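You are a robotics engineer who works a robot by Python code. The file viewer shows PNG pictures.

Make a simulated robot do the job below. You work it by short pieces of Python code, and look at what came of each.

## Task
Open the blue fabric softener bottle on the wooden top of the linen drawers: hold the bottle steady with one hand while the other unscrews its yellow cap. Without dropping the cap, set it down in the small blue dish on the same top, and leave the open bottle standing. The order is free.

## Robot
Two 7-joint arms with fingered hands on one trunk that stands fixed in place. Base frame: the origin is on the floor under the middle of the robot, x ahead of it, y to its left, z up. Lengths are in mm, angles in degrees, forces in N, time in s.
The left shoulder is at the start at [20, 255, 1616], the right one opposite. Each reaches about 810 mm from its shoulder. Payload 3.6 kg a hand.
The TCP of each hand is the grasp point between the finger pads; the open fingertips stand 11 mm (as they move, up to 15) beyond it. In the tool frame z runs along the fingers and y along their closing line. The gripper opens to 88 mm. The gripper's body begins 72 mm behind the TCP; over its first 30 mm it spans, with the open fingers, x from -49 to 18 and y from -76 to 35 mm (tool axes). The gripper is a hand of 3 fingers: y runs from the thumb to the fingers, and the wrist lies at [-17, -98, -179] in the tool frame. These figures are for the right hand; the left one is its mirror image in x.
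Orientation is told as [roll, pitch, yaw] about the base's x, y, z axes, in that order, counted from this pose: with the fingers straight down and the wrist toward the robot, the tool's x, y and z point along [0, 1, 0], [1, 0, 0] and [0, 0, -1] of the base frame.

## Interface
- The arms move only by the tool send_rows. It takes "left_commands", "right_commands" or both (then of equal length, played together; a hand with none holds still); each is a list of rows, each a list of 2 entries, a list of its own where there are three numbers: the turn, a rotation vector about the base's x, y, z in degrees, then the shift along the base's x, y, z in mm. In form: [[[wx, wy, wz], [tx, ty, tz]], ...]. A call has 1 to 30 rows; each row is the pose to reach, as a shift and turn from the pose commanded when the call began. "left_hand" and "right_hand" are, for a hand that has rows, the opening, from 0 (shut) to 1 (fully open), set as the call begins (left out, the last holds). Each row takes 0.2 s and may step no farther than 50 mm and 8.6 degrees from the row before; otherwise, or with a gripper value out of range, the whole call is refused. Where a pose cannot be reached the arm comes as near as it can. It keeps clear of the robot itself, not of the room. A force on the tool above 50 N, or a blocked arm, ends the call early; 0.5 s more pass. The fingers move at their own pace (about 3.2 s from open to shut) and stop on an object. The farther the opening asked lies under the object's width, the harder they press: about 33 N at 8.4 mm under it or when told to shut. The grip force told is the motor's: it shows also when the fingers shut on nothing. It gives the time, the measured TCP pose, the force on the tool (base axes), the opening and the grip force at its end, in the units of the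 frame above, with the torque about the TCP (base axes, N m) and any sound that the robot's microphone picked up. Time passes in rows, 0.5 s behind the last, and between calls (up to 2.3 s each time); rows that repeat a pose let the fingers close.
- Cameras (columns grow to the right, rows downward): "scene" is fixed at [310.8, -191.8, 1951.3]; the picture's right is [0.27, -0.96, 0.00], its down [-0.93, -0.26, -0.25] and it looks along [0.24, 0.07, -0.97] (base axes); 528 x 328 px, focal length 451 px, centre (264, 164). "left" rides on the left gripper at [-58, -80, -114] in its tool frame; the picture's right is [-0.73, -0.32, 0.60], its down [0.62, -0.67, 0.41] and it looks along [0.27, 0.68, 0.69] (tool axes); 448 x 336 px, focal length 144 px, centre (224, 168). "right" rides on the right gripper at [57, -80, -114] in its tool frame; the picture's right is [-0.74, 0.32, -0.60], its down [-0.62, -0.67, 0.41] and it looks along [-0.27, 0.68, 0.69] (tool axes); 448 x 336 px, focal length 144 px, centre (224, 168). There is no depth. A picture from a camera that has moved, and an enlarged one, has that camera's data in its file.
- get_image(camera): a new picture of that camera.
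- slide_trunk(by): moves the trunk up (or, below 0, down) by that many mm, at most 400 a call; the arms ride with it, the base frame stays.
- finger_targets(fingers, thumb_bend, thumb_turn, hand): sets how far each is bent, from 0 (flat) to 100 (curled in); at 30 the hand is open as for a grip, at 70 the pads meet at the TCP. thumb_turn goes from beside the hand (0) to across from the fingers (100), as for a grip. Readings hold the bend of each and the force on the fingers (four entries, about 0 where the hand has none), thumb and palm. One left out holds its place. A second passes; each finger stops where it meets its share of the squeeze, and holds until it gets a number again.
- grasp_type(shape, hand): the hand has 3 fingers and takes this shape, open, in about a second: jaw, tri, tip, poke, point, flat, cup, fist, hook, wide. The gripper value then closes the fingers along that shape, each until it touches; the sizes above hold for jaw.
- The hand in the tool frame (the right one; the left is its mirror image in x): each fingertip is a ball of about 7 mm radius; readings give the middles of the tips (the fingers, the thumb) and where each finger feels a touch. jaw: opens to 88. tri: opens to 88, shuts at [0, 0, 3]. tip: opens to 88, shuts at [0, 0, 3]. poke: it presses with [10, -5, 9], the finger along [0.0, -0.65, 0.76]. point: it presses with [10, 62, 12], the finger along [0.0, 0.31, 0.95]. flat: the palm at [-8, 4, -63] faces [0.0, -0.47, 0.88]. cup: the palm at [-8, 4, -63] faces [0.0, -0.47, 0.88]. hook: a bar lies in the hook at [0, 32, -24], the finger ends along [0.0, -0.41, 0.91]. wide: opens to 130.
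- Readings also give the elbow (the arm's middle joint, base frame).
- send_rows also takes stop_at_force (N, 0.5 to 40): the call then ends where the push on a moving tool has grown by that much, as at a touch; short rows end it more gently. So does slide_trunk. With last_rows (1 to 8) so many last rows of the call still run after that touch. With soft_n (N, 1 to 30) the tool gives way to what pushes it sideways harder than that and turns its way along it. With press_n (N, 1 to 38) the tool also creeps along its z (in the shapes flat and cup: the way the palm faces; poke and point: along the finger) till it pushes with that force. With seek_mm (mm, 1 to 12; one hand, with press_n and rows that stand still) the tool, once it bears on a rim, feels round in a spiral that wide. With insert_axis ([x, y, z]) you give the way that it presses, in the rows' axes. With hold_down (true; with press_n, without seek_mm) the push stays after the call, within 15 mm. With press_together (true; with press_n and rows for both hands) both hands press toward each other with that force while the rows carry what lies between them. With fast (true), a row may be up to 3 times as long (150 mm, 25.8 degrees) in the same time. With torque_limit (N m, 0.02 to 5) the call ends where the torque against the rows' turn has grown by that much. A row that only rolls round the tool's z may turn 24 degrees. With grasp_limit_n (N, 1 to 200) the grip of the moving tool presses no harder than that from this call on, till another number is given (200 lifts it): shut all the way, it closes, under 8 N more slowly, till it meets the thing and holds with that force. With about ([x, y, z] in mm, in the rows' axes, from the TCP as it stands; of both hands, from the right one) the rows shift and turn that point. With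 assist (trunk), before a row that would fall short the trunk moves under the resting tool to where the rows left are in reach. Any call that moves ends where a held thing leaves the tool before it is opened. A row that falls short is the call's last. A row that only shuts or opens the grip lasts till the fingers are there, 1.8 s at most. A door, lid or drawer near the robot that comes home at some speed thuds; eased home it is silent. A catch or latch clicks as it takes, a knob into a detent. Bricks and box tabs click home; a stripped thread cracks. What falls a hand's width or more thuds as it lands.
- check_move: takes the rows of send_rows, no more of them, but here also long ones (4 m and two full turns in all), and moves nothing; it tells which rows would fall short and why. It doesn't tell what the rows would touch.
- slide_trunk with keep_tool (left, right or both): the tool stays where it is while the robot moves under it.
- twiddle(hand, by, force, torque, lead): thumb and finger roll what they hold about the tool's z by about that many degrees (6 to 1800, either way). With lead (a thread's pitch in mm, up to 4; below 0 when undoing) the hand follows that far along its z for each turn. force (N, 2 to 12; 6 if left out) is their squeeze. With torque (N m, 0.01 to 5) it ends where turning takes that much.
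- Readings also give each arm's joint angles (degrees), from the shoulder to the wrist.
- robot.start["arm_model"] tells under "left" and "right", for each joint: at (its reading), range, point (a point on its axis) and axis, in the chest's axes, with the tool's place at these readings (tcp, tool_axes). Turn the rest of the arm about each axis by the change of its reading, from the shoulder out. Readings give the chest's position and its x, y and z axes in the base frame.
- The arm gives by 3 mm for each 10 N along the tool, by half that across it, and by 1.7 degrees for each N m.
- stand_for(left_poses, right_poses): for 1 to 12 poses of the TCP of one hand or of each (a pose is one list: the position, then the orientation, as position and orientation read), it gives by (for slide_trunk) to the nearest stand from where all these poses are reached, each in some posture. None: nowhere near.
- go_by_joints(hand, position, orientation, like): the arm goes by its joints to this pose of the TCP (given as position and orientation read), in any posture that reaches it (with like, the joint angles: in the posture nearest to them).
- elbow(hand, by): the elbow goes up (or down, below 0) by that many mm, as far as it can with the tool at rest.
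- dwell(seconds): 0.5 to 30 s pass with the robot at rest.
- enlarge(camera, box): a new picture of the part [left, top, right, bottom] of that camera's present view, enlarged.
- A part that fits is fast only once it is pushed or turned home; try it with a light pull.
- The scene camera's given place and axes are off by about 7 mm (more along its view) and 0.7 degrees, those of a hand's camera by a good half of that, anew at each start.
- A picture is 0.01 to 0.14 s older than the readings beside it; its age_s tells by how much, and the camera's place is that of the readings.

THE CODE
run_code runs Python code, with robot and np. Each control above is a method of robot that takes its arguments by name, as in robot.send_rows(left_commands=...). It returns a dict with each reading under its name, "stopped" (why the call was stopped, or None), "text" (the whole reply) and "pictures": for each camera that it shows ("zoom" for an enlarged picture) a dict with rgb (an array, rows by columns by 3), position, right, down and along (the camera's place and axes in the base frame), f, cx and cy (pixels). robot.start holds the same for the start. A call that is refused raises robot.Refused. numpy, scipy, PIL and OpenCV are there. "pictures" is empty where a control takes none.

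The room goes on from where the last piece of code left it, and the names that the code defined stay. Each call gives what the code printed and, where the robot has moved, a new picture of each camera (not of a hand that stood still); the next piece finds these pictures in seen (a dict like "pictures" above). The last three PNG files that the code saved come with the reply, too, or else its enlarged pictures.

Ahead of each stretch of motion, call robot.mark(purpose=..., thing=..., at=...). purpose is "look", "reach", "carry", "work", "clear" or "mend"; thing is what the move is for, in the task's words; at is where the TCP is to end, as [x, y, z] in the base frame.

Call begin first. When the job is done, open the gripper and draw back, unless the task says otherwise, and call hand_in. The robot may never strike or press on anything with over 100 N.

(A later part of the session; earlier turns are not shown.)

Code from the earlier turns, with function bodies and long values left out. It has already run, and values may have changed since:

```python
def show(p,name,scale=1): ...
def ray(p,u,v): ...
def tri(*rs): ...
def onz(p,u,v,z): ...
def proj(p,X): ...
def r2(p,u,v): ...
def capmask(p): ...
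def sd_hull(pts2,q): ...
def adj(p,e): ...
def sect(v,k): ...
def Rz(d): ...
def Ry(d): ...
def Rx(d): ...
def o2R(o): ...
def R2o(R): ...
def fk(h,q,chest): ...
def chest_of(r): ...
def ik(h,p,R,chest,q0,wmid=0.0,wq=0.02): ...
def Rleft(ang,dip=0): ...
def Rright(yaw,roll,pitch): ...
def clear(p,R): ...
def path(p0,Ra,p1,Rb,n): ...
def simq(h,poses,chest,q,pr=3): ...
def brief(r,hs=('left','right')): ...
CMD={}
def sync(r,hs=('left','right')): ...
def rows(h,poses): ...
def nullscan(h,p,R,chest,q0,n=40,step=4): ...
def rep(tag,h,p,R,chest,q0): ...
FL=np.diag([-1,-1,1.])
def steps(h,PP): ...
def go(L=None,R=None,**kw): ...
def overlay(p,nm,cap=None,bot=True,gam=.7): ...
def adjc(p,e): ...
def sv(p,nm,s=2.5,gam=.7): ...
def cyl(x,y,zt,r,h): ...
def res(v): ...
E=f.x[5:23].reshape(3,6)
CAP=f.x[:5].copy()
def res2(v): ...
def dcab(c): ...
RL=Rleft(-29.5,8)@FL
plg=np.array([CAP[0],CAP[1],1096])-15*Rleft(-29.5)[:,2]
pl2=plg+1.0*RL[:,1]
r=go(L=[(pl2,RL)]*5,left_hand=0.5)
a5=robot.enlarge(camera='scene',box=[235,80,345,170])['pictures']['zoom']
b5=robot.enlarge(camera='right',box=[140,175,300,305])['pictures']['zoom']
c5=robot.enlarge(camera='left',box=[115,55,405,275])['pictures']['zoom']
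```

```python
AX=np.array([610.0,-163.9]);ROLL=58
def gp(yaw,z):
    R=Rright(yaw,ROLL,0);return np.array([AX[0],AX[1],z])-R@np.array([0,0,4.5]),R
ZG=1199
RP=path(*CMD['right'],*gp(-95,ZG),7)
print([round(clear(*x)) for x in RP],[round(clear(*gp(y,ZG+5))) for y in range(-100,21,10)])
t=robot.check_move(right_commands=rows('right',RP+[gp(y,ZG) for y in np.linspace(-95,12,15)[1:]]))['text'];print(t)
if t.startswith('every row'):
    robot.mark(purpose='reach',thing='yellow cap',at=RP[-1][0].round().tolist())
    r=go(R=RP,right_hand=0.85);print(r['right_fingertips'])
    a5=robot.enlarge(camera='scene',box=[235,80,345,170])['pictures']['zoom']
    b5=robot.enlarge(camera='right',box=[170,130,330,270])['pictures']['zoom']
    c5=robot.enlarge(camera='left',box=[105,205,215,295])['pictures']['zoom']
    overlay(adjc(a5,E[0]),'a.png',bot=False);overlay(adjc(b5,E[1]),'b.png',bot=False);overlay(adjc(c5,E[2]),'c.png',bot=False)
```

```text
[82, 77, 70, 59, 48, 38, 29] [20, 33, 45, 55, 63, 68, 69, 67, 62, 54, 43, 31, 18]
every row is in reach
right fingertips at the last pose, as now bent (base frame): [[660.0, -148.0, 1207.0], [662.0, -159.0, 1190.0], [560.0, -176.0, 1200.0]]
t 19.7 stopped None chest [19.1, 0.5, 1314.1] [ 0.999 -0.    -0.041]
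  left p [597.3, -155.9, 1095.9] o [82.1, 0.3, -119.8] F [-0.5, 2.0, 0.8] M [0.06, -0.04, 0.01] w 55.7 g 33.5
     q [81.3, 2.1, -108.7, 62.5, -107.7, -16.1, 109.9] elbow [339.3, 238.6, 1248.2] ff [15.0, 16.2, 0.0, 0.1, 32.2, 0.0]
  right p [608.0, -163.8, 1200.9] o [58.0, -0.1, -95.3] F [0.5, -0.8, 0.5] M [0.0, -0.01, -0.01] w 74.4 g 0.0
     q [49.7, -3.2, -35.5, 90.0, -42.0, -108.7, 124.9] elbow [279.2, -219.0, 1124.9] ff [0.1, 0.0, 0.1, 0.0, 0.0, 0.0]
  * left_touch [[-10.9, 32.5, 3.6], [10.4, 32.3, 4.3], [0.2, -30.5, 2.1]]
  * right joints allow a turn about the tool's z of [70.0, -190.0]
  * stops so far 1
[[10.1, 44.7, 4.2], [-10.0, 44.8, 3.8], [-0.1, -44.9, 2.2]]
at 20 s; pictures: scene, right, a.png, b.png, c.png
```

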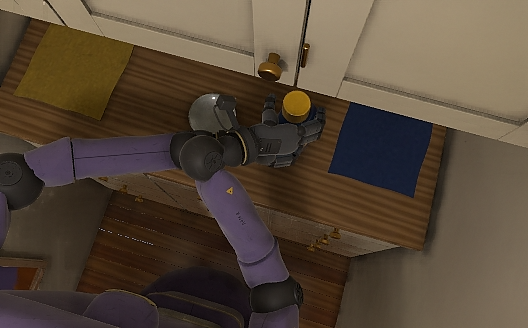

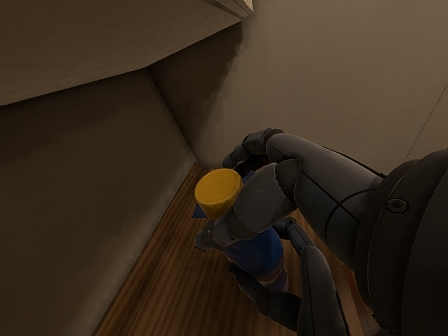

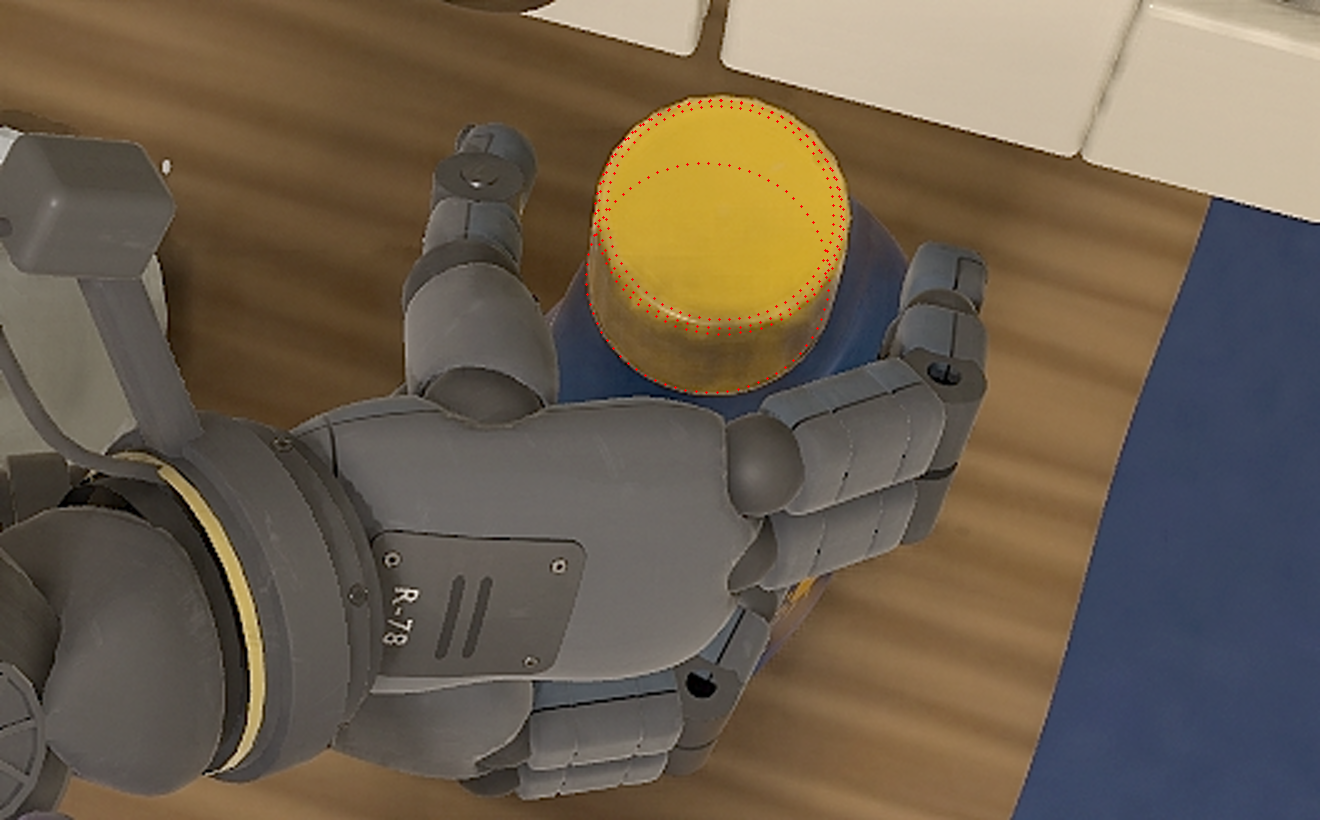

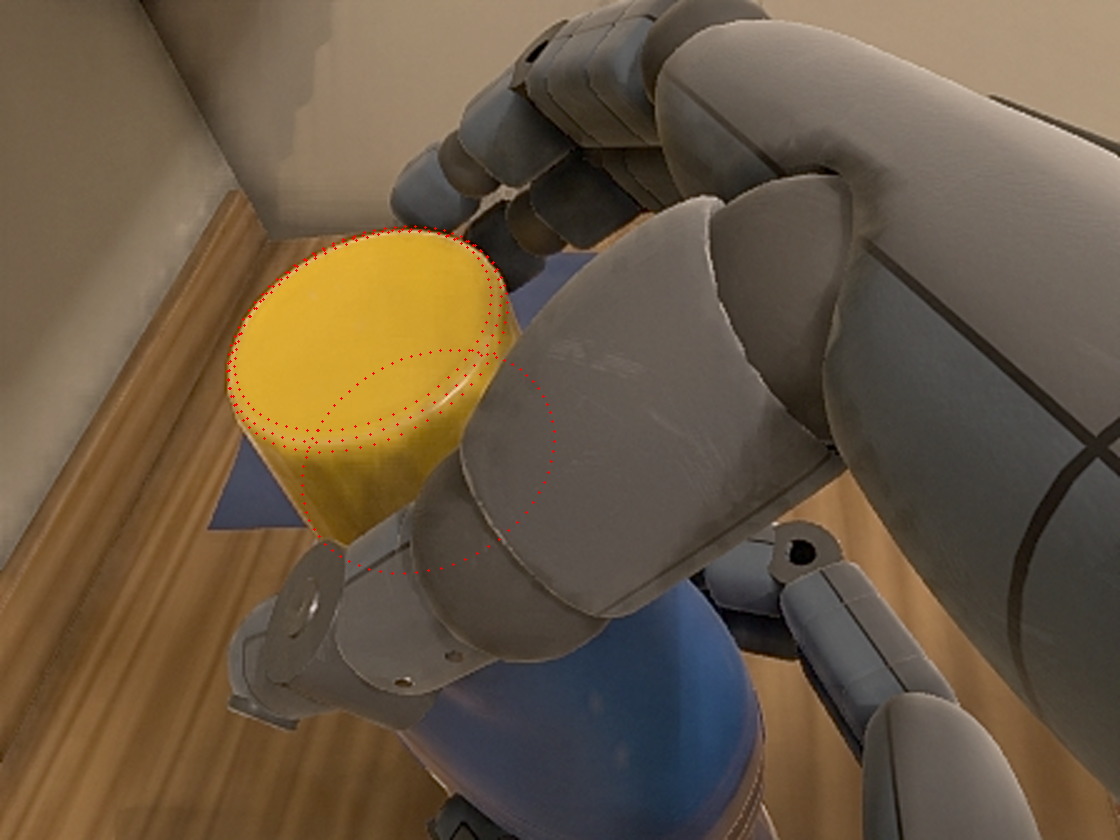

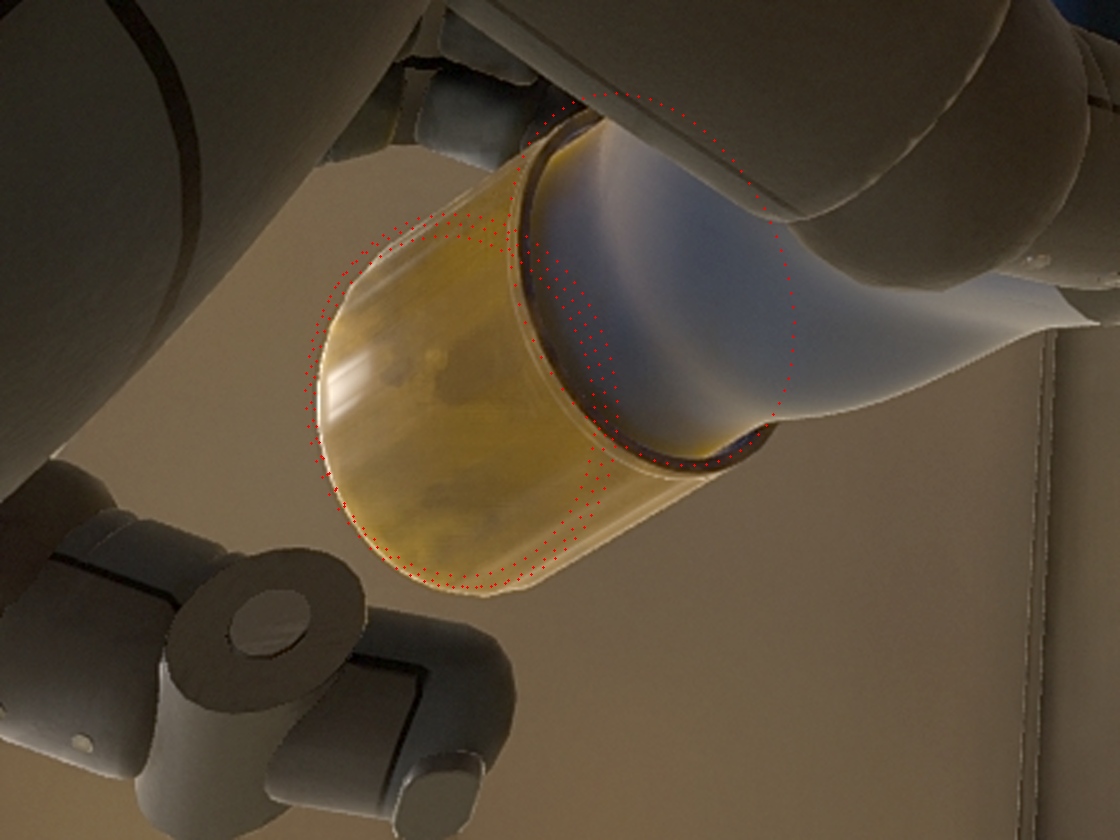

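```python
LOG=[]
def log(r):
    d=np.array(r['right_position'])-CMD['right'][0];LOG.append(d);print('   dev',d.round(1),'tips',r['right_fingertips'])
log(r)
robot.mark(purpose='work',thing='unscrew the yellow cap',at=gp(-50,ZG)[0].round().tolist())
AX=np.array([609.4,-164.2])
r=go(R=[gp(-95,ZG)]*5,right_hand=0.3);log(r)
if not r['stopped'] and r['right_grip_force']>20 and np.linalg.norm(r['right_wrist_force'])<8:
    r=go(R=[gp(y,ZG+(y+95)*3.5/360) for y in(-91,-85,-78,-71,-64,-57,-50)],torque_limit=2.0);log(r)
def views():
    global a5,b5,c5
    a5=robot.enlarge(camera='scene',box=[235,80,345,170])['pictures']['zoom']
    b5=robot.enlarge(camera='right',box=[170,130,330,270])['pictures']['zoom']
    c5=robot.enlarge(camera='left',box=[115,55,405,285])['pictures']['zoom']
    overlay(adjc(a5,E[0]),'a.png',bot=False);overlay(adjc(b5,E[1]),'b.png',bot=False);overlay(adjc(c5,E[2]),'c.png')
views()
```

```text
dev [ 1.8 -0.2 -0.5] tips [[10.1, 44.7, 4.2], [-10.0, 44.8, 3.8], [-0.1, -44.9, 2.2]]
t 22.5 stopped None chest [19.6, 0.3, 1313.8] [ 0.999  0.    -0.041]
  left p [597.1, -156.2, 1095.2] o [82.1, 0.1, -119.9] F [-0.4, 2.1, 0.0] M [0.03, 0.0, -0.02] w 51.8 g 31.9
     q [81.4, 2.1, -108.9, 62.6, -107.8, -16.3, 110.2] elbow [339.7, 235.0, 1248.7] ff [13.2, 15.2, 0.0, 0.0, 29.1, 0.0]
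  right p [605.9, -164.1, 1199.7] o [57.9, -0.1, -95.1] F [1.0, -0.5, -0.8] M [0.02, 0.0, 0.03] w 36.0 g 32.6
     q [50.2, -2.1, -36.8, 90.6, -40.4, -109.7, 125.7] elbow [284.6, -221.6, 1125.2] ff [15.7, 16.8, 0.0, 0.0, 31.9, 0.1]
  * left_mean force [-0.33, 1.24, 0.02]
  * left_touch [[-10.4, 31.7, 4.4], [9.6, 32.2, 3.4], [0.1, -32.5, 2.7]]
  * right_mean force [0.96, -0.35, 0.04]
  * right_touch [[10.9, 25.2, 1.9], [-8.7, 24.7, 4.0], [0.3, -24.1, 2.9]]
  * right joints allow a turn about the tool's z of [70.0, -190.0]
  * stops so far 1
   dev [ 0.3 -0.2 -1.7] tips [[9.9, 29.1, 2.4], [-10.4, 28.7, 3.1], [-0.4, -28.1, 3.2]]
t 24.4 stopped None chest [18.8, 0.1, 1315.5] [ 0.999  0.    -0.041]
  left p [596.8, -158.8, 1096.7] o [82.1, 0.2, -119.7] F [-1.6, 1.5, 0.0] M [-0.01, 0.0, 0.08] w 51.3 g 29.1
     q [81.3, 2.2, -108.5, 62.6, -107.6, -16.0, 109.7] elbow [341.6, 238.8, 1245.6] ff [12.7, 15.5, 0.1, 0.0, 29.1, 0.0]
  right p [605.1, -165.5, 1200.4] o [57.8, 0.0, -50.3] F [2.0, -0.9, -0.8] M [0.0, -0.01, -0.02] w 34.6 g 32.5
     q [41.9, 18.2, -27.3, 111.2, 1.7, -81.5, 102.1] elbow [248.1, -338.5, 1100.2] ff [17.0, 16.6, 0.0, 0.1, 31.9, 0.1]
  * left_touch [[-9.9, 32.8, 3.9], [9.9, 31.5, 4.3], [0.3, -31.1, 2.5]]
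  * right_touch [[10.5, 23.9, 2.7], [-9.9, 24.0, 3.3], [-0.7, -23.8, 3.0]]
  * right joints allow a turn about the tool's z of [60.0, -360.0]
  * stops so far 1
   dev [-1.4  1.2 -1.4] tips [[9.9, 29.1, 2.4], [-10.4, 28.7, 3.1], [0.1, -29.8, 3.8]]
at 24 s; pictures: scene, right, left, a.png, b.png, c.png
```

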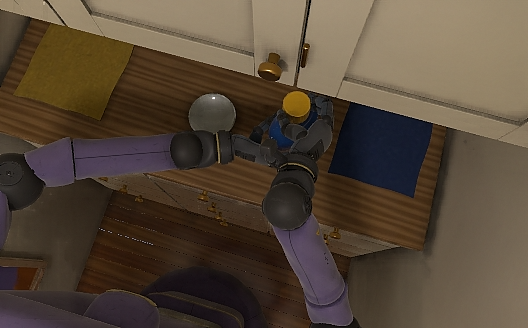

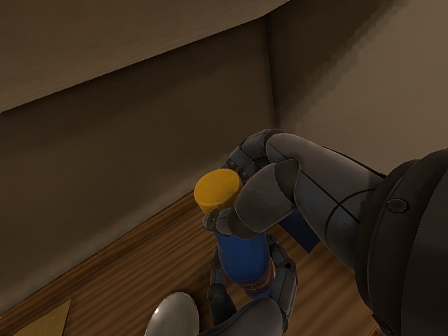

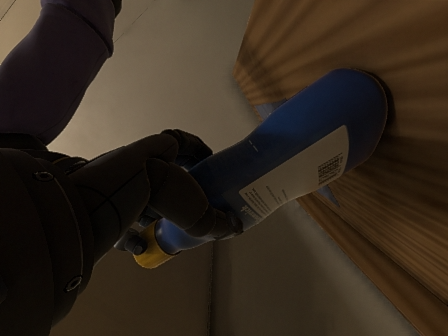

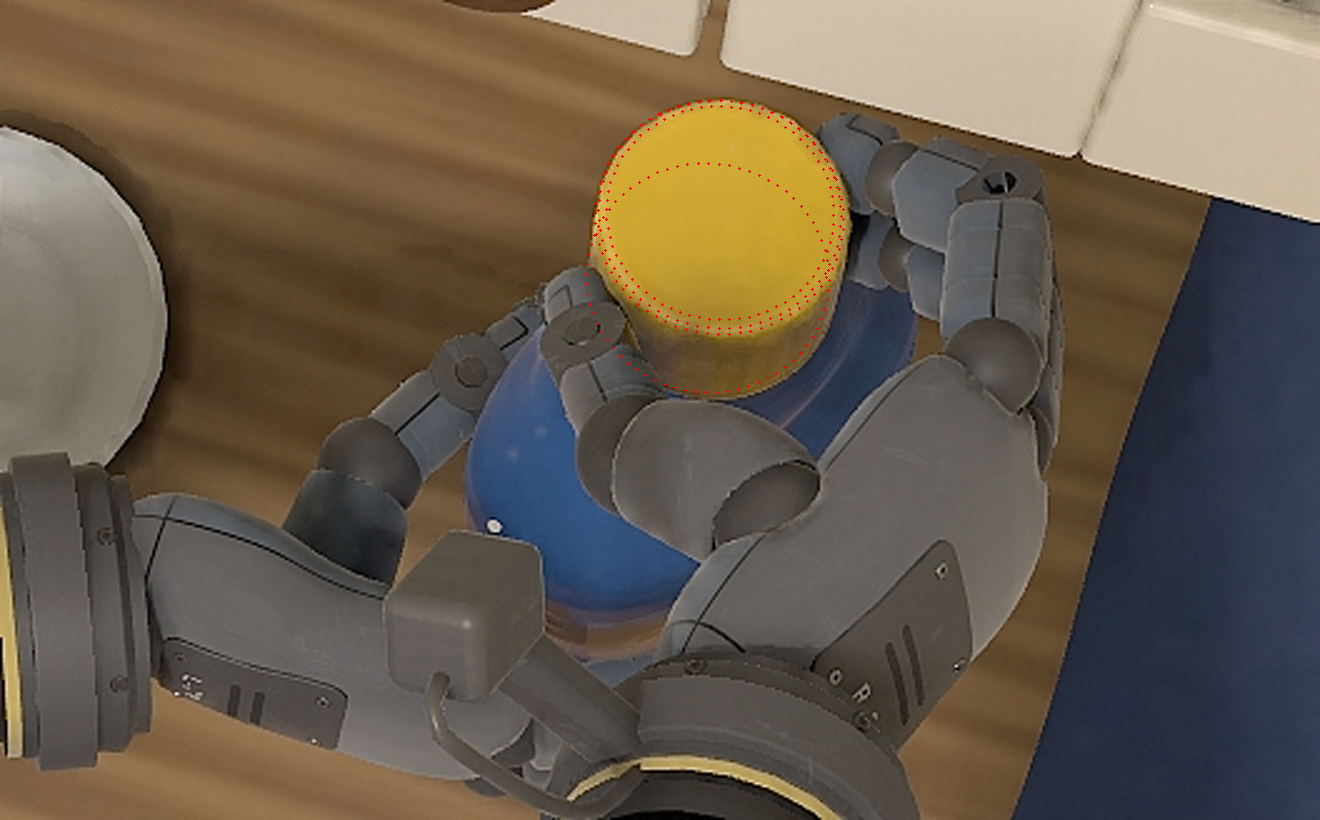

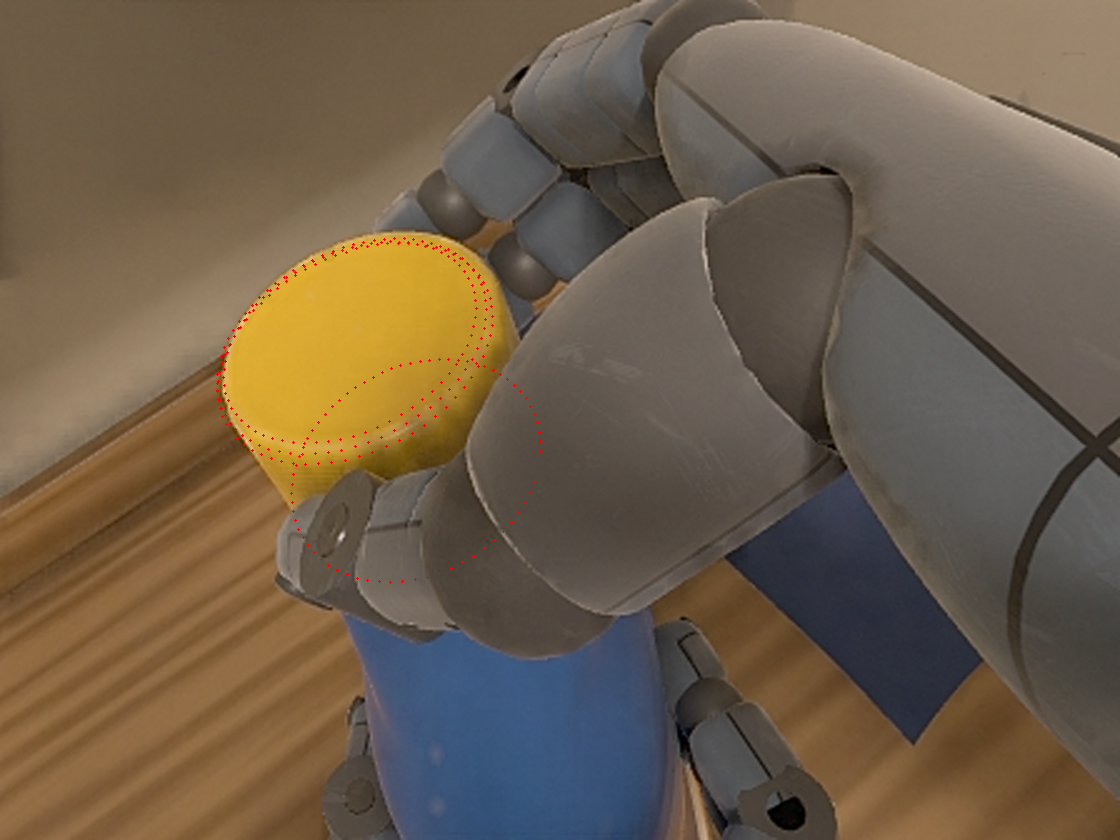

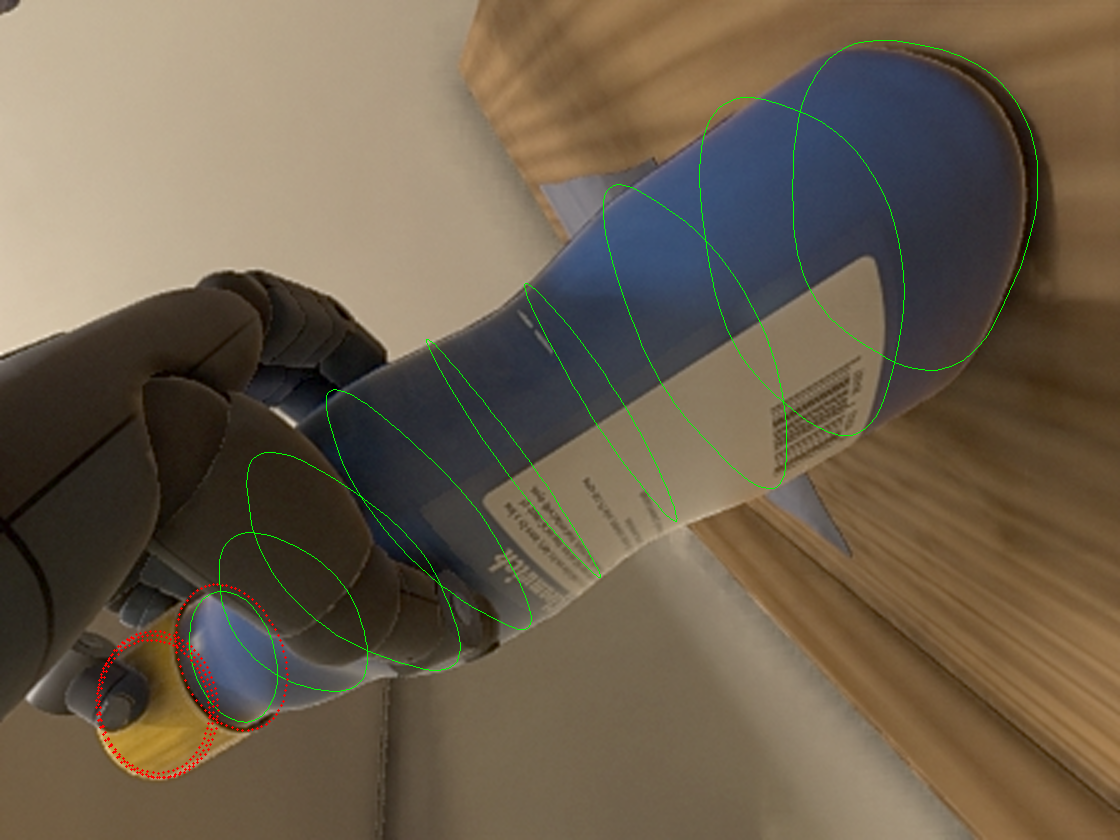

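```python
def gp(yaw,z):
    R=Rright(yaw,ROLL,0);return np.array([AX[0],AX[1],z+0.6])-R@np.array([0,0,3.3]),R
AX=np.array([609.4,-164.6])
chn=chest_of(r);q=r['right_joint angles']
for y in(-50,-30,-15,0,12): q=rep(str(y),'right',*gp(y,ZG),chn,q)
robot.mark(purpose='work',thing='unscrew the yellow cap',at=gp(10,ZG)[0].round().tolist())
r=go(R=[gp(y,ZG+(y+95)*3.5/360) for y in np.linspace(-50,10,9)[1:]],torque_limit=1.5);log(r)
views()
```

```text
-50 err 0.0 ymin -447.0 [ 251. -357. 1113.] | [ 249. -348. 1107.] | [ 245. -329. 1096.] [ 44.  22. -31. 110.   4. -80. 107.]
-30 err 0.0 ymin -476.0 [ 242. -418. 1149.] | [ 242. -412. 1141.] | [ 241. -404. 1134.] [ 48.  35. -35. 106.  32. -61.  95.]
-15 err 0.0 ymin -481.0 [ 244. -440. 1175.] | [ 244. -445. 1182.] | [ 244. -445. 1182.] [ 53.  40. -38.  97.  57. -50.  74.]
0 err 0.0 ymin -471.0 [ 258. -433. 1188.] | [ 258. -433. 1188.] | [ 258. -428. 1182.] [ 57.  38. -39.  84.  83. -51.  44.]
12 err 0.0 ymin -450.0 [ 279. -408. 1195.] | [ 279. -408. 1195.] | [ 279. -404. 1190.] [ 61.  33. -36.  71.  95. -62.  24.]
t 26.5 stopped None chest [19.0, -0.2, 1316.0] [ 0.999 -0.    -0.041]
  left p [597.0, -159.0, 1096.7] o [82.1, 0.2, -119.8] F [1.1, 2.3, -0.5] M [-0.03, -0.01, 0.06] w 50.3 g 27.1
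     q [81.3, 2.1, -108.6, 62.6, -107.6, -16.1, 109.8] elbow [341.6, 238.8, 1245.6] ff [12.2, 14.1, 0.1, 0.0, 28.6, 0.0]
  right p [610.2, -168.6, 1201.4] o [58.3, -0.1, 9.5] F [0.6, -1.0, -0.8] M [0.01, 0.1, -0.05] w 34.6 g 33.1
     q [55.2, 28.2, -23.7, 75.9, 83.2, -67.0, 28.6] elbow [275.7, -392.4, 1167.6] ff [16.8, 16.0, 0.0, 0.1, 32.8, 0.0]
  * left_touch [[-10.4, 31.8, 4.1], [10.0, 32.2, 4.0], [-0.5, -32.2, 2.5]]
  * right_touch [[10.4, 23.7, 3.2], [-10.0, 24.5, 2.3], [-0.2, -23.7, 3.2]]
  * right joints allow a turn about the tool's z of [100.0, -60.0]
  * stops so far 1
   dev [ 0.3 -1.2 -1. ] tips [[9.9, 29.1, 2.4], [-10.4, 28.7, 3.1], [0.1, -29.8, 3.8]]
at 27 s; pictures: scene, right, a.png, b.png, c.png
```

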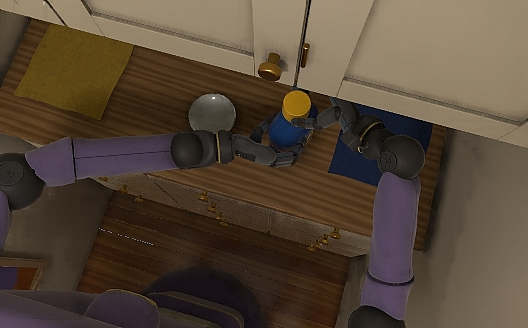

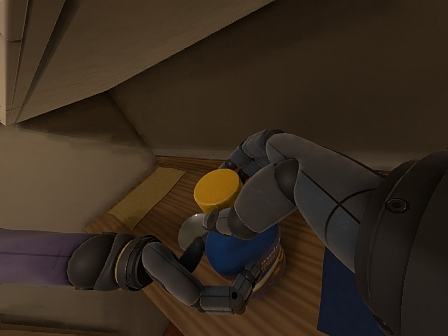

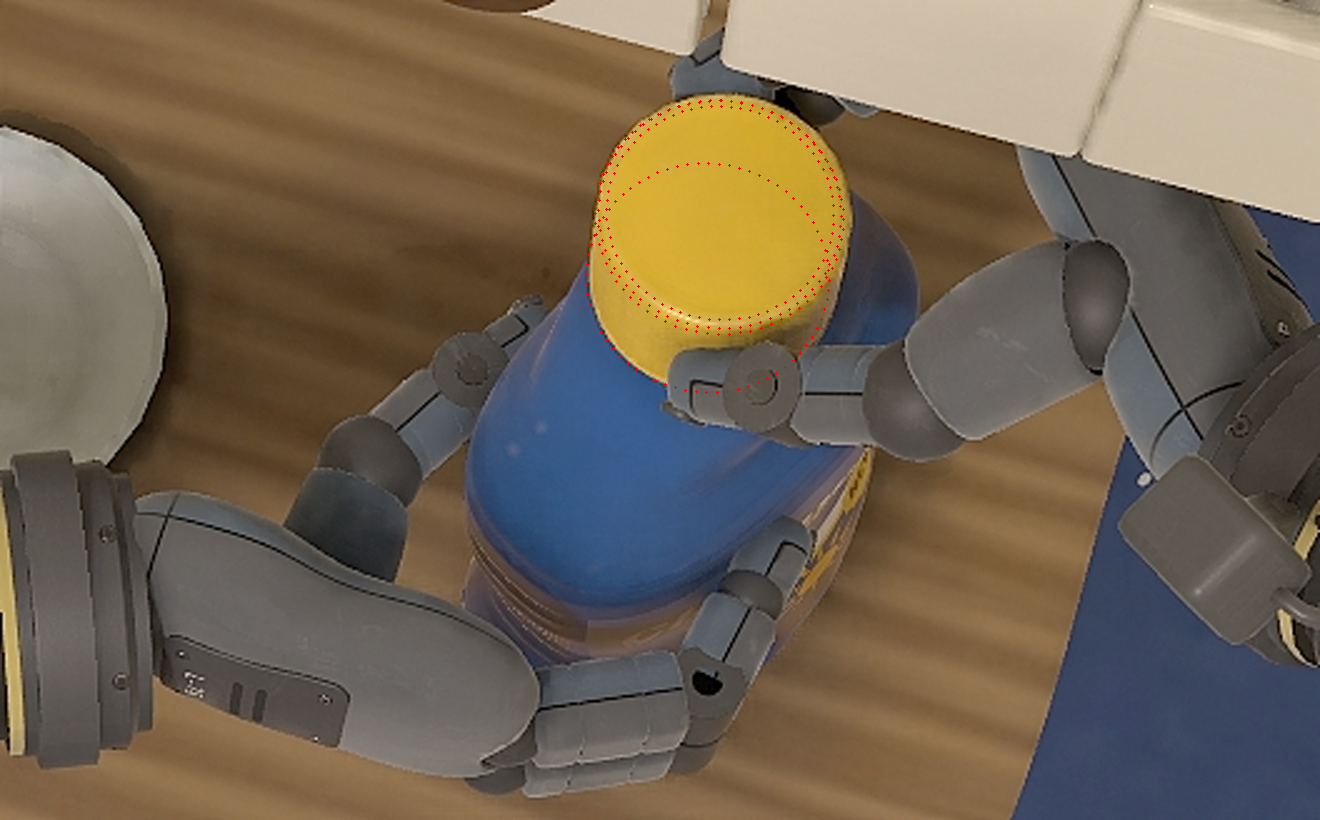

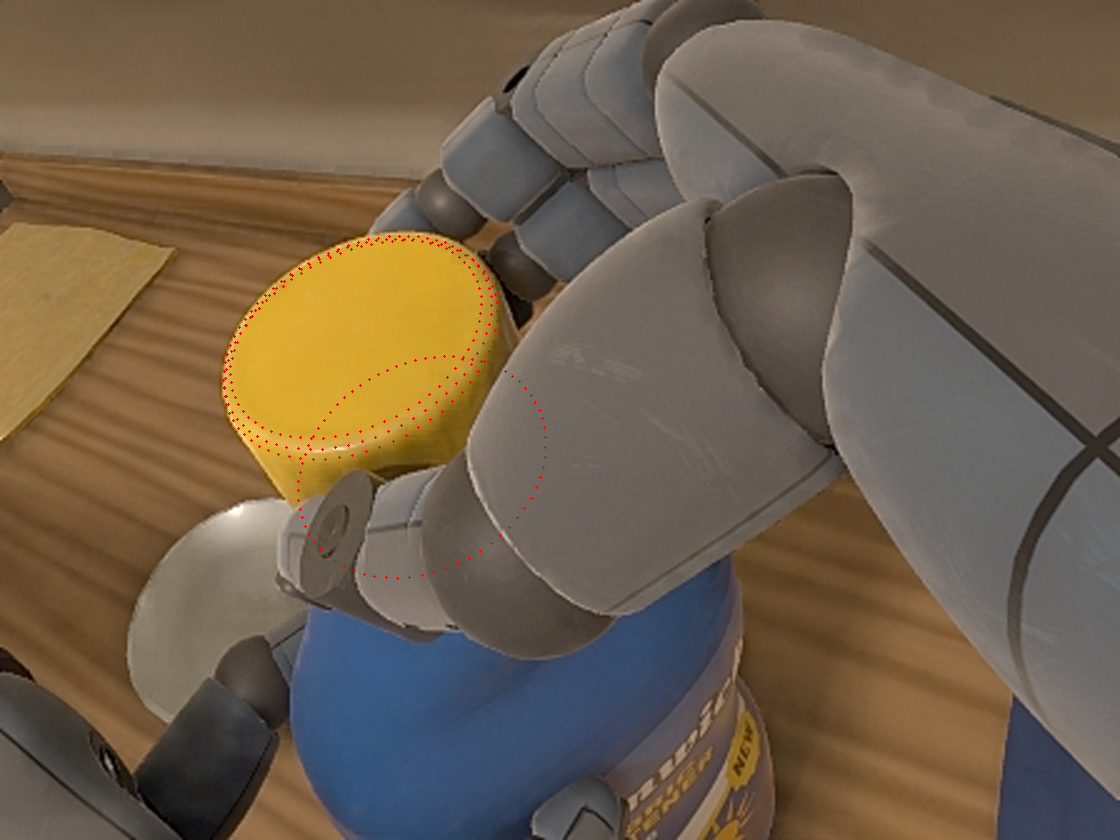

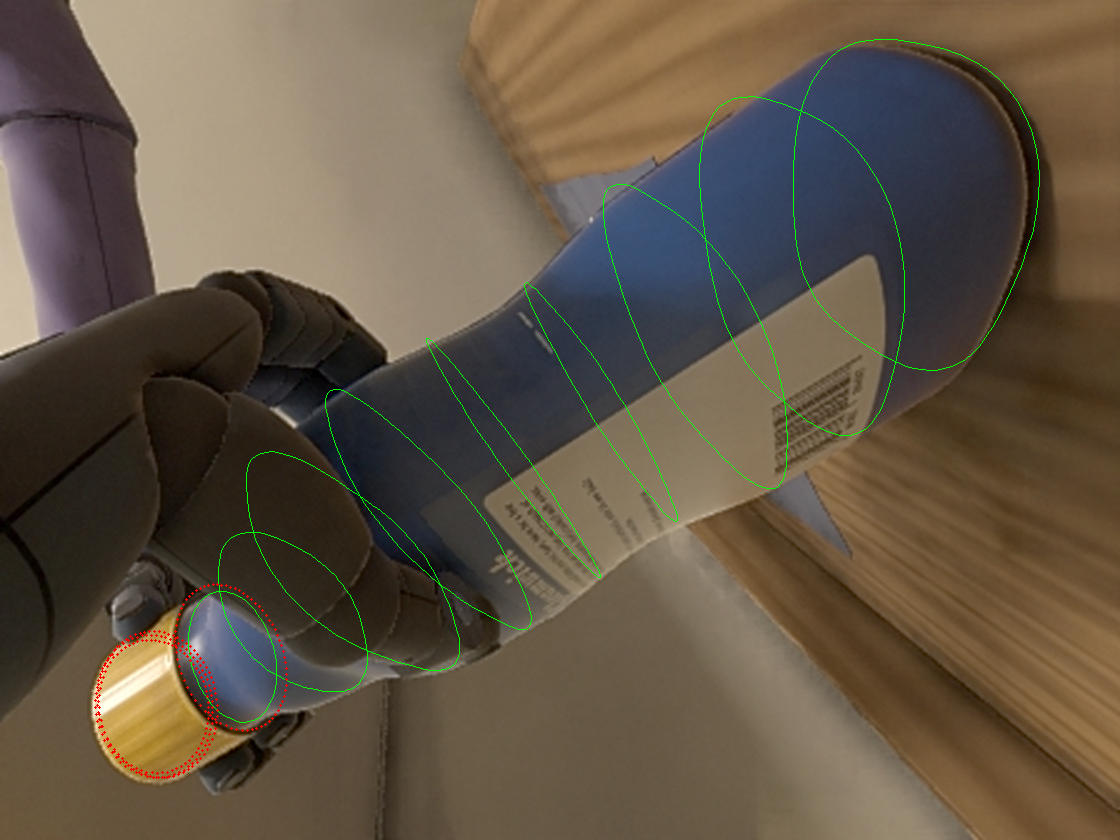

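```python
TURN=105
def ok(r): return (not r['stopped']) and not any('leant' in k for k in r)
def stroke(y0=-97,y1=10,pull=1.5):
    global TURN,r
    z0=ZG+TURN*3.5/360
    ynow=R2o(CMD['right'][1])[2];znow=(CMD['right'][0]+CMD['right'][1]@[0,0,3.3])[2]-.6
    robot.mark(purpose='reach',thing='yellow cap, new grip for the next turn',at=gp(y0,z0)[0].round().tolist())
    r=go(R=[CMD['right']],right_hand=0.76)
    if not ok(r) or r['right_width']<55: print('not open');return
    n=int(np.ceil(abs(ynow-y0)/8.3))
    r=go(R=[gp(ynow+(y0-ynow)*t,znow+(z0-znow)*t) for t in np.linspace(0,1,n+1)[1:]]);log(r)
    if not ok(r):return
    robot.mark(purpose='work',thing='unscrew the yellow cap',at=gp(y1,z0+1+pull)[0].round().tolist())
    r=go(R=[CMD['right']],right_hand=0.3)
    if not ok(r) or r['right_grip_force']<15 or np.linalg.norm(r['right_wrist_force'])>8: print('bad grip');return
    n=int(np.ceil(abs(y1-y0)/8.3))
    r=go(R=[gp(y0+(y1-y0)*t,z0+t*(y1-y0)*3.5/360+pull*t*t) for t in np.linspace(0,1,n+1)[1:]],torque_limit=1.5);log(r)
    TURN+=y1-y0;print('TURN',TURN)
stroke();views()
```

```text
t 28.6 stopped None chest [18.7, -0.2, 1316.0] [ 0.999  0.    -0.041]
  left p [596.8, -159.3, 1096.4] o [82.0, 0.2, -119.8] F [0.0, -0.4, -0.6] M [-0.03, -0.03, 0.0] w 50.7 g 27.4
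     q [81.4, 2.0, -108.9, 62.4, -107.8, -16.3, 110.2] elbow [336.9, 238.2, 1247.2] ff [13.4, 14.6, 0.0, 0.0, 28.2, 0.0]
  right p [609.2, -166.9, 1201.6] o [58.1, 0.0, 9.4] F [0.4, 0.4, -0.4] M [-0.01, 0.0, 0.0] w 66.1 g 0.0
     q [55.3, 28.1, -23.8, 76.0, 83.0, -66.9, 28.8] elbow [275.6, -394.9, 1169.8] ff [0.0, 0.0, 0.1, 0.0, 0.1, 0.0]
  * left_mean force [0.88, 0.33, -0.03]
  * left_touch [[-9.8, 32.2, 4.6], [9.3, 32.2, 3.5], [-0.1, -32.3, 2.0]]
  * right_mean force [0.05, -0.33, -0.22]
  * right joints allow a turn about the tool's z of [100.0, -60.0]
  * stops so far 1
t 32.2 stopped None chest [18.8, 0.5, 1315.5] [ 0.999  0.    -0.041]
  left p [596.9, -158.9, 1096.5] o [82.1, 0.1, -119.8] F [0.8, -1.2, 0.4] M [0.0, 0.01, -0.01] w 50.6 g 25.6
     q [81.5, 2.0, -108.9, 62.4, -107.8, -16.3, 110.3] elbow [336.9, 238.2, 1247.2] ff [12.5, 13.8, 0.0, 0.1, 25.5, 0.0]
  right p [605.9, -163.5, 1200.6] o [58.1, 0.1, -97.3] F [-0.2, 0.4, 0.4] M [0.0, -0.04, 0.0] w 66.1 g 0.0
     q [53.2, -0.7, -40.3, 88.4, -37.4, -113.0, 129.8] elbow [292.9, -231.1, 1134.8] ff [0.0, 0.1, 0.1, 0.0, 0.1, 0.0]
  * left_touch [[-9.7, 32.5, 3.5], [10.6, 31.8, 3.9], [-0.5, -31.1, 4.0]]
  * right joints allow a turn about the tool's z of [70.0, -190.0]
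  * stops so far 1
   dev [-0.7  0.8 -1.8] tips [[10.1, 40.7, 4.0], [-9.9, 40.3, 4.1], [-0.1, -41.9, 2.0]]
t 33.5 stopped None chest [18.7, 0.6, 1315.5] [ 0.999  0.    -0.041]
  left p [596.9, -158.6, 1096.6] o [82.1, 0.1, -119.8] F [1.1, -0.6, 0.5] M [-0.02, 0.05, -0.01] w 50.7 g 26.3
     q [81.5, 2.0, -108.9, 62.4, -107.8, -16.3, 110.3] elbow [336.9, 238.2, 1247.2] ff [12.3, 12.9, 0.0, 0.1, 25.9, 0.1]
  right p [605.6, -163.6, 1200.4] o [58.0, 0.0, -97.3] F [-1.0, -1.2, 0.0] M [-0.02, 0.03, -0.02] w 36.2 g 32.8
     q [53.1, -0.7, -40.3, 88.5, -37.4, -113.0, 129.7] elbow [292.9, -231.1, 1134.8] ff [14.7, 17.4, 0.0, 0.0, 31.4, 0.0]
  * left_mean force [1.32, -0.58, 0.01]
  * left_touch [[-9.9, 31.3, 3.6], [9.4, 31.6, 3.9], [-0.4, -31.7, 2.8]]
  * right_mean force [-0.32, -0.7, 0.14]
  * right_touch [[9.4, 25.2, 2.5], [-8.6, 26.0, 4.8], [-0.9, -23.3, 3.3]]
  * right joints allow a turn about the tool's z of [70.0, -190.0]
  * stops so far 1
t 36.7 stopped None chest [18.8, -0.3, 1315.0] [ 0.999  0.    -0.041]
  left p [596.9, -159.0, 1096.6] o [82.0, 0.1, -119.7] F [-0.1, 1.2, -0.2] M [-0.02, 0.0, 0.12] w 51.4 g 29.5
     q [81.3, 2.2, -108.4, 62.7, -107.5, -15.9, 109.6] elbow [341.1, 240.2, 1241.9] ff [13.6, 14.0, 0.0, 0.0, 29.4, 0.0]
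  right p [610.1, -169.3, 1201.5] o [58.1, 0.1, 9.7] F [0.7, -1.4, -1.7] M [-0.04, 0.01, -0.03] w 35.5 g 32.6
     q [56.4, 29.3, -25.9, 75.4, 85.1, -66.0, 28.7] elbow [277.6, -394.6, 1173.5] ff [14.5, 18.1, 0.0, 0.0, 32.7, 0.0]
  * left_touch [[-10.1, 31.5, 3.8], [10.5, 31.5, 4.1], [-0.3, -32.2, 2.7]]
  * right_touch [[8.3, 25.2, 2.8], [-9.5, 24.5, 5.2], [-0.4, -23.9, 2.4]]
  * right joints allow a turn about the tool's z of [100.0, -60.0]
  * stops so far 1
   dev [ 0.2 -1.9 -3.4] tips [[9.9, 29.0, 3.1], [-10.2, 28.8, 4.4], [0.6, -28.6, 3.5]]
TURN 212
at 37 s; pictures: scene, a.png, b.png, c.png
```

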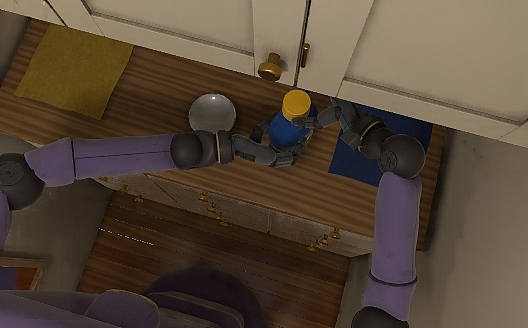

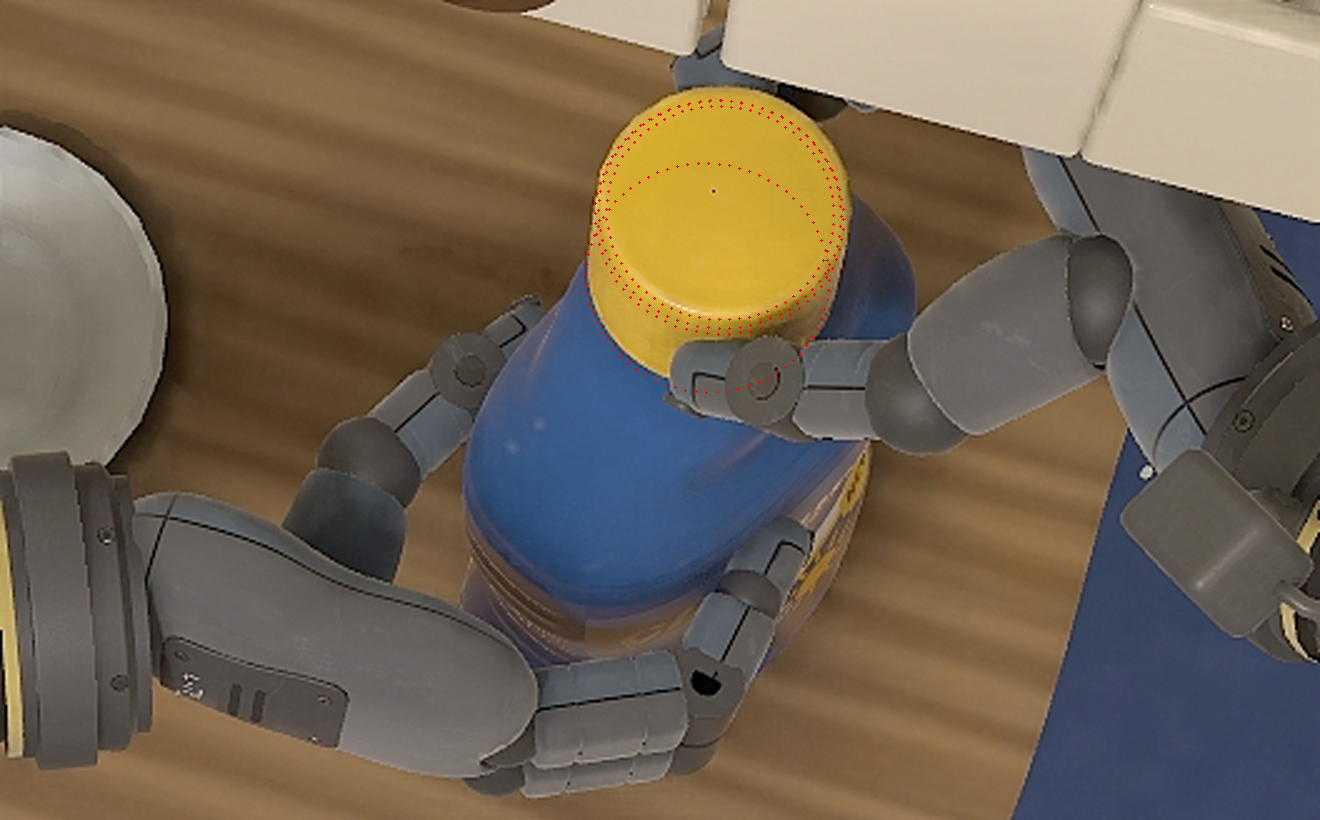

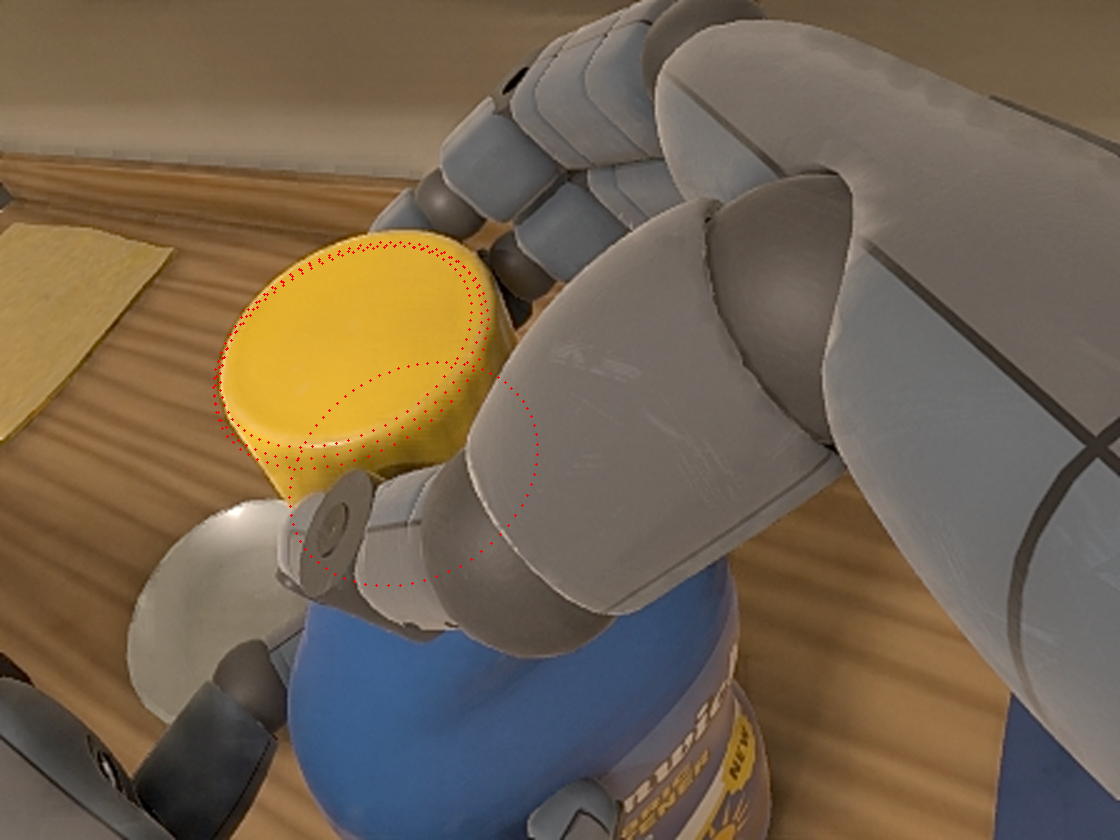

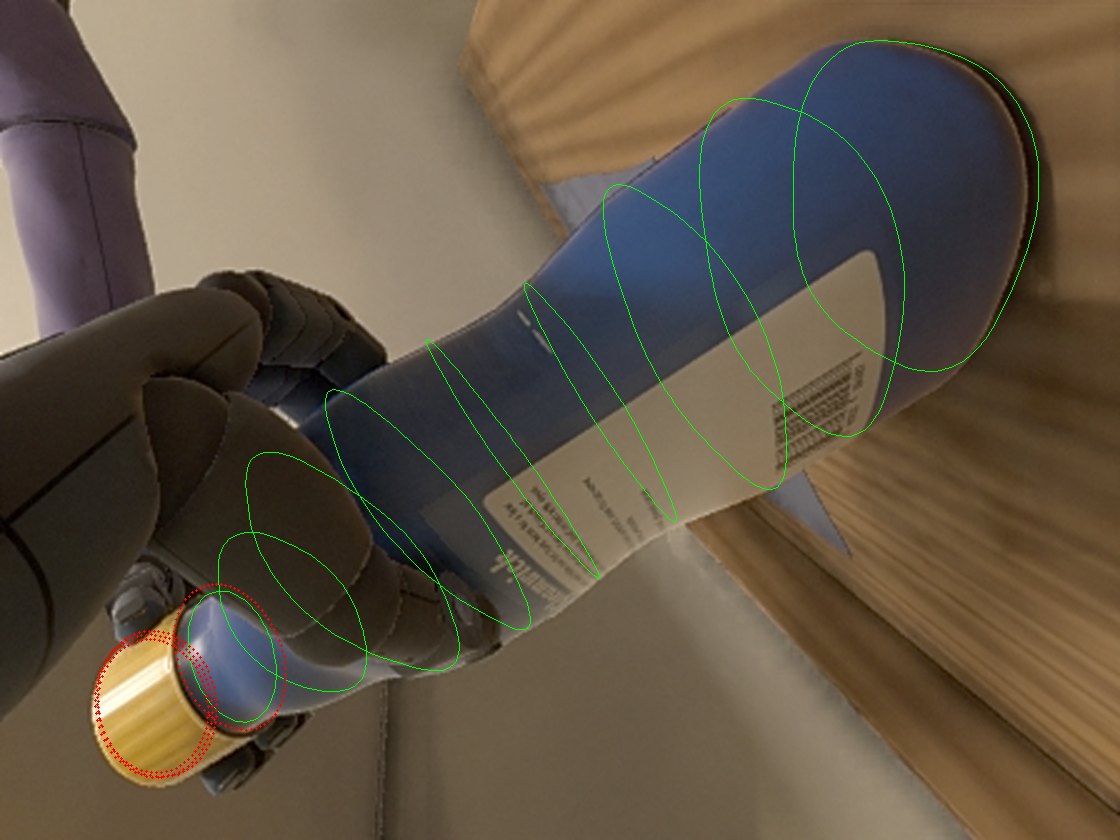

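```python
n2=robot.enlarge(camera='left',box=[120,205,210,285])['pictures']['zoom']
AX=np.array([609.6,-164.7])
stroke(y0=-96,y1=10,pull=3)
n3=robot.enlarge(camera='left',box=[120,205,210,285])['pictures']['zoom']
views();overlay(adjc(n2,E[2]),'b.png',bot=False);overlay(adjc(n3,E[2]),'c.png',bot=False)
```

```text
t 38.5 stopped None chest [18.8, -0.2, 1315.1] [ 0.999  0.    -0.041]
  left p [596.7, -159.3, 1096.4] o [82.0, 0.2, -119.8] F [-0.5, -0.2, -0.4] M [0.0, 0.0, -0.01] w 50.7 g 26.5
     q [81.4, 2.1, -108.7, 62.6, -107.7, -16.1, 110.0] elbow [341.3, 237.6, 1248.4] ff [12.4, 13.7, 0.1, 0.0, 26.6, 0.0]
  right p [611.4, -166.9, 1202.9] o [58.3, 0.1, 9.8] F [-0.1, -0.6, -0.5] M [-0.03, 0.05, 0.02] w 66.4 g 0.1
     q [56.5, 29.1, -25.8, 75.2, 85.2, -66.2, 28.6] elbow [274.9, -394.6, 1174.0] ff [0.0, 0.1, 0.0, 0.0, 0.1, 0.0]
  * left_mean force [0.3, 0.47, -0.05]
  * left_touch [[-9.8, 31.6, 3.5], [10.5, 31.4, 4.7], [0.0, -32.1, 3.2]]
  * right_mean force [0.03, -0.83, -0.55]
  * right joints allow a turn about the tool's z of [100.0, -60.0]
  * stops so far 1
t 42.2 stopped None chest [18.7, 0.4, 1315.5] [ 0.999  0.    -0.041]
  left p [596.7, -158.9, 1096.5] o [82.1, 0.1, -119.8] F [1.0, -0.8, 0.0] M [-0.04, 0.04, 0.0] w 50.8 g 26.8
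     q [81.5, 2.0, -108.9, 62.4, -107.8, -16.3, 110.2] elbow [340.8, 238.1, 1248.4] ff [13.2, 14.5, 0.0, 0.0, 26.5, 0.0]
  right p [608.0, -162.9, 1202.8] o [58.1, -0.3, -96.2] F [0.8, 0.2, 0.0] M [-0.01, 0.01, 0.01] w 66.4 g 0.1
     q [53.7, 0.5, -41.5, 89.1, -35.5, -113.0, 130.0] elbow [290.2, -239.6, 1139.2] ff [0.0, 0.1, 0.1, 0.1, 0.1, 0.0]
  * left_touch [[-10.5, 31.9, 3.8], [10.3, 32.4, 4.8], [-0.1, -31.0, 2.3]]
  * right joints allow a turn about the tool's z of [70.0, -190.0]
  * stops so far 1
   dev [ 1.2  1.5 -0.6] tips [[10.8, 41.7, 4.3], [-9.3, 41.4, 4.2], [0.1, -42.5, 2.2]]
t 43.5 stopped None chest [18.7, 0.5, 1315.5] [ 0.999  0.    -0.041]
  left p [596.8, -158.6, 1096.5] o [82.1, 0.1, -119.8] F [0.6, 0.6, -0.1] M [-0.04, 0.05, -0.03] w 50.8 g 26.7
     q [81.5, 2.0, -108.9, 62.4, -107.8, -16.3, 110.3] elbow [340.8, 238.1, 1248.4] ff [12.8, 13.6, 0.0, 0.0, 27.0, 0.0]
  right p [607.8, -163.0, 1202.6] o [57.9, -0.4, -96.1] F [-1.0, -0.6, 0.0] M [0.02, 0.03, 0.02] w 36.8 g 33.3
     q [53.7, 0.5, -41.5, 89.1, -35.5, -113.1, 129.9] elbow [290.2, -239.6, 1139.2] ff [14.1, 17.9, 0.0, 0.0, 31.4, 0.0]
  * left_mean force [0.68, -0.53, 0.06]
  * left_touch [[-10.3, 32.1, 3.9], [10.1, 33.1, 3.3], [-0.3, -32.7, 3.0]]
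  * right_mean force [-0.28, -0.8, 0.27]
  * right_touch [[8.9, 25.1, 3.3], [-8.9, 26.1, 4.9], [-0.3, -23.1, 3.3]]
  * right joints allow a turn about the tool's z of [70.0, -190.0]
  * stops so far 1
t 46.5 stopped None chest [18.9, -0.1, 1315.2] [ 0.999 -0.    -0.041]
  left p [597.0, -158.7, 1096.6] o [82.1, 0.1, -119.7] F [0.3, 2.6, 0.2] M [-0.09, 0.01, 0.02] w 50.8 g 26.7
     q [81.4, 2.2, -108.6, 62.7, -107.6, -16.1, 109.8] elbow [340.8, 237.8, 1246.3] ff [12.8, 13.0, 0.0, 0.0, 28.3, 0.0]
  right p [611.2, -165.9, 1205.5] o [58.3, -0.1, 9.8] F [-0.8, -2.6, -0.3] M [-0.05, -0.02, 0.01] w 35.6 g 33.0
     q [57.4, 30.4, -28.1, 75.3, 86.9, -64.6, 28.8] elbow [275.5, -401.7, 1178.6] ff [15.0, 16.8, 0.0, 0.0, 33.0, 0.0]
  * left_touch [[-9.6, 32.0, 3.7], [10.5, 32.0, 4.1], [0.1, -31.8, 2.6]]
  * right_touch [[9.8, 24.6, 3.6], [-8.8, 24.7, 5.7], [1.4, -24.4, 3.2]]
  * right joints allow a turn about the tool's z of [100.0, -60.0]
  * stops so far 1
   dev [ 1.1  1.6 -1.9] tips [[10.3, 28.9, 2.9], [-10.4, 29.2, 2.7], [0.8, -28.1, 3.6]]
TURN 318
at 47 s; pictures: scene, right, a.png, b.png, c.png
```

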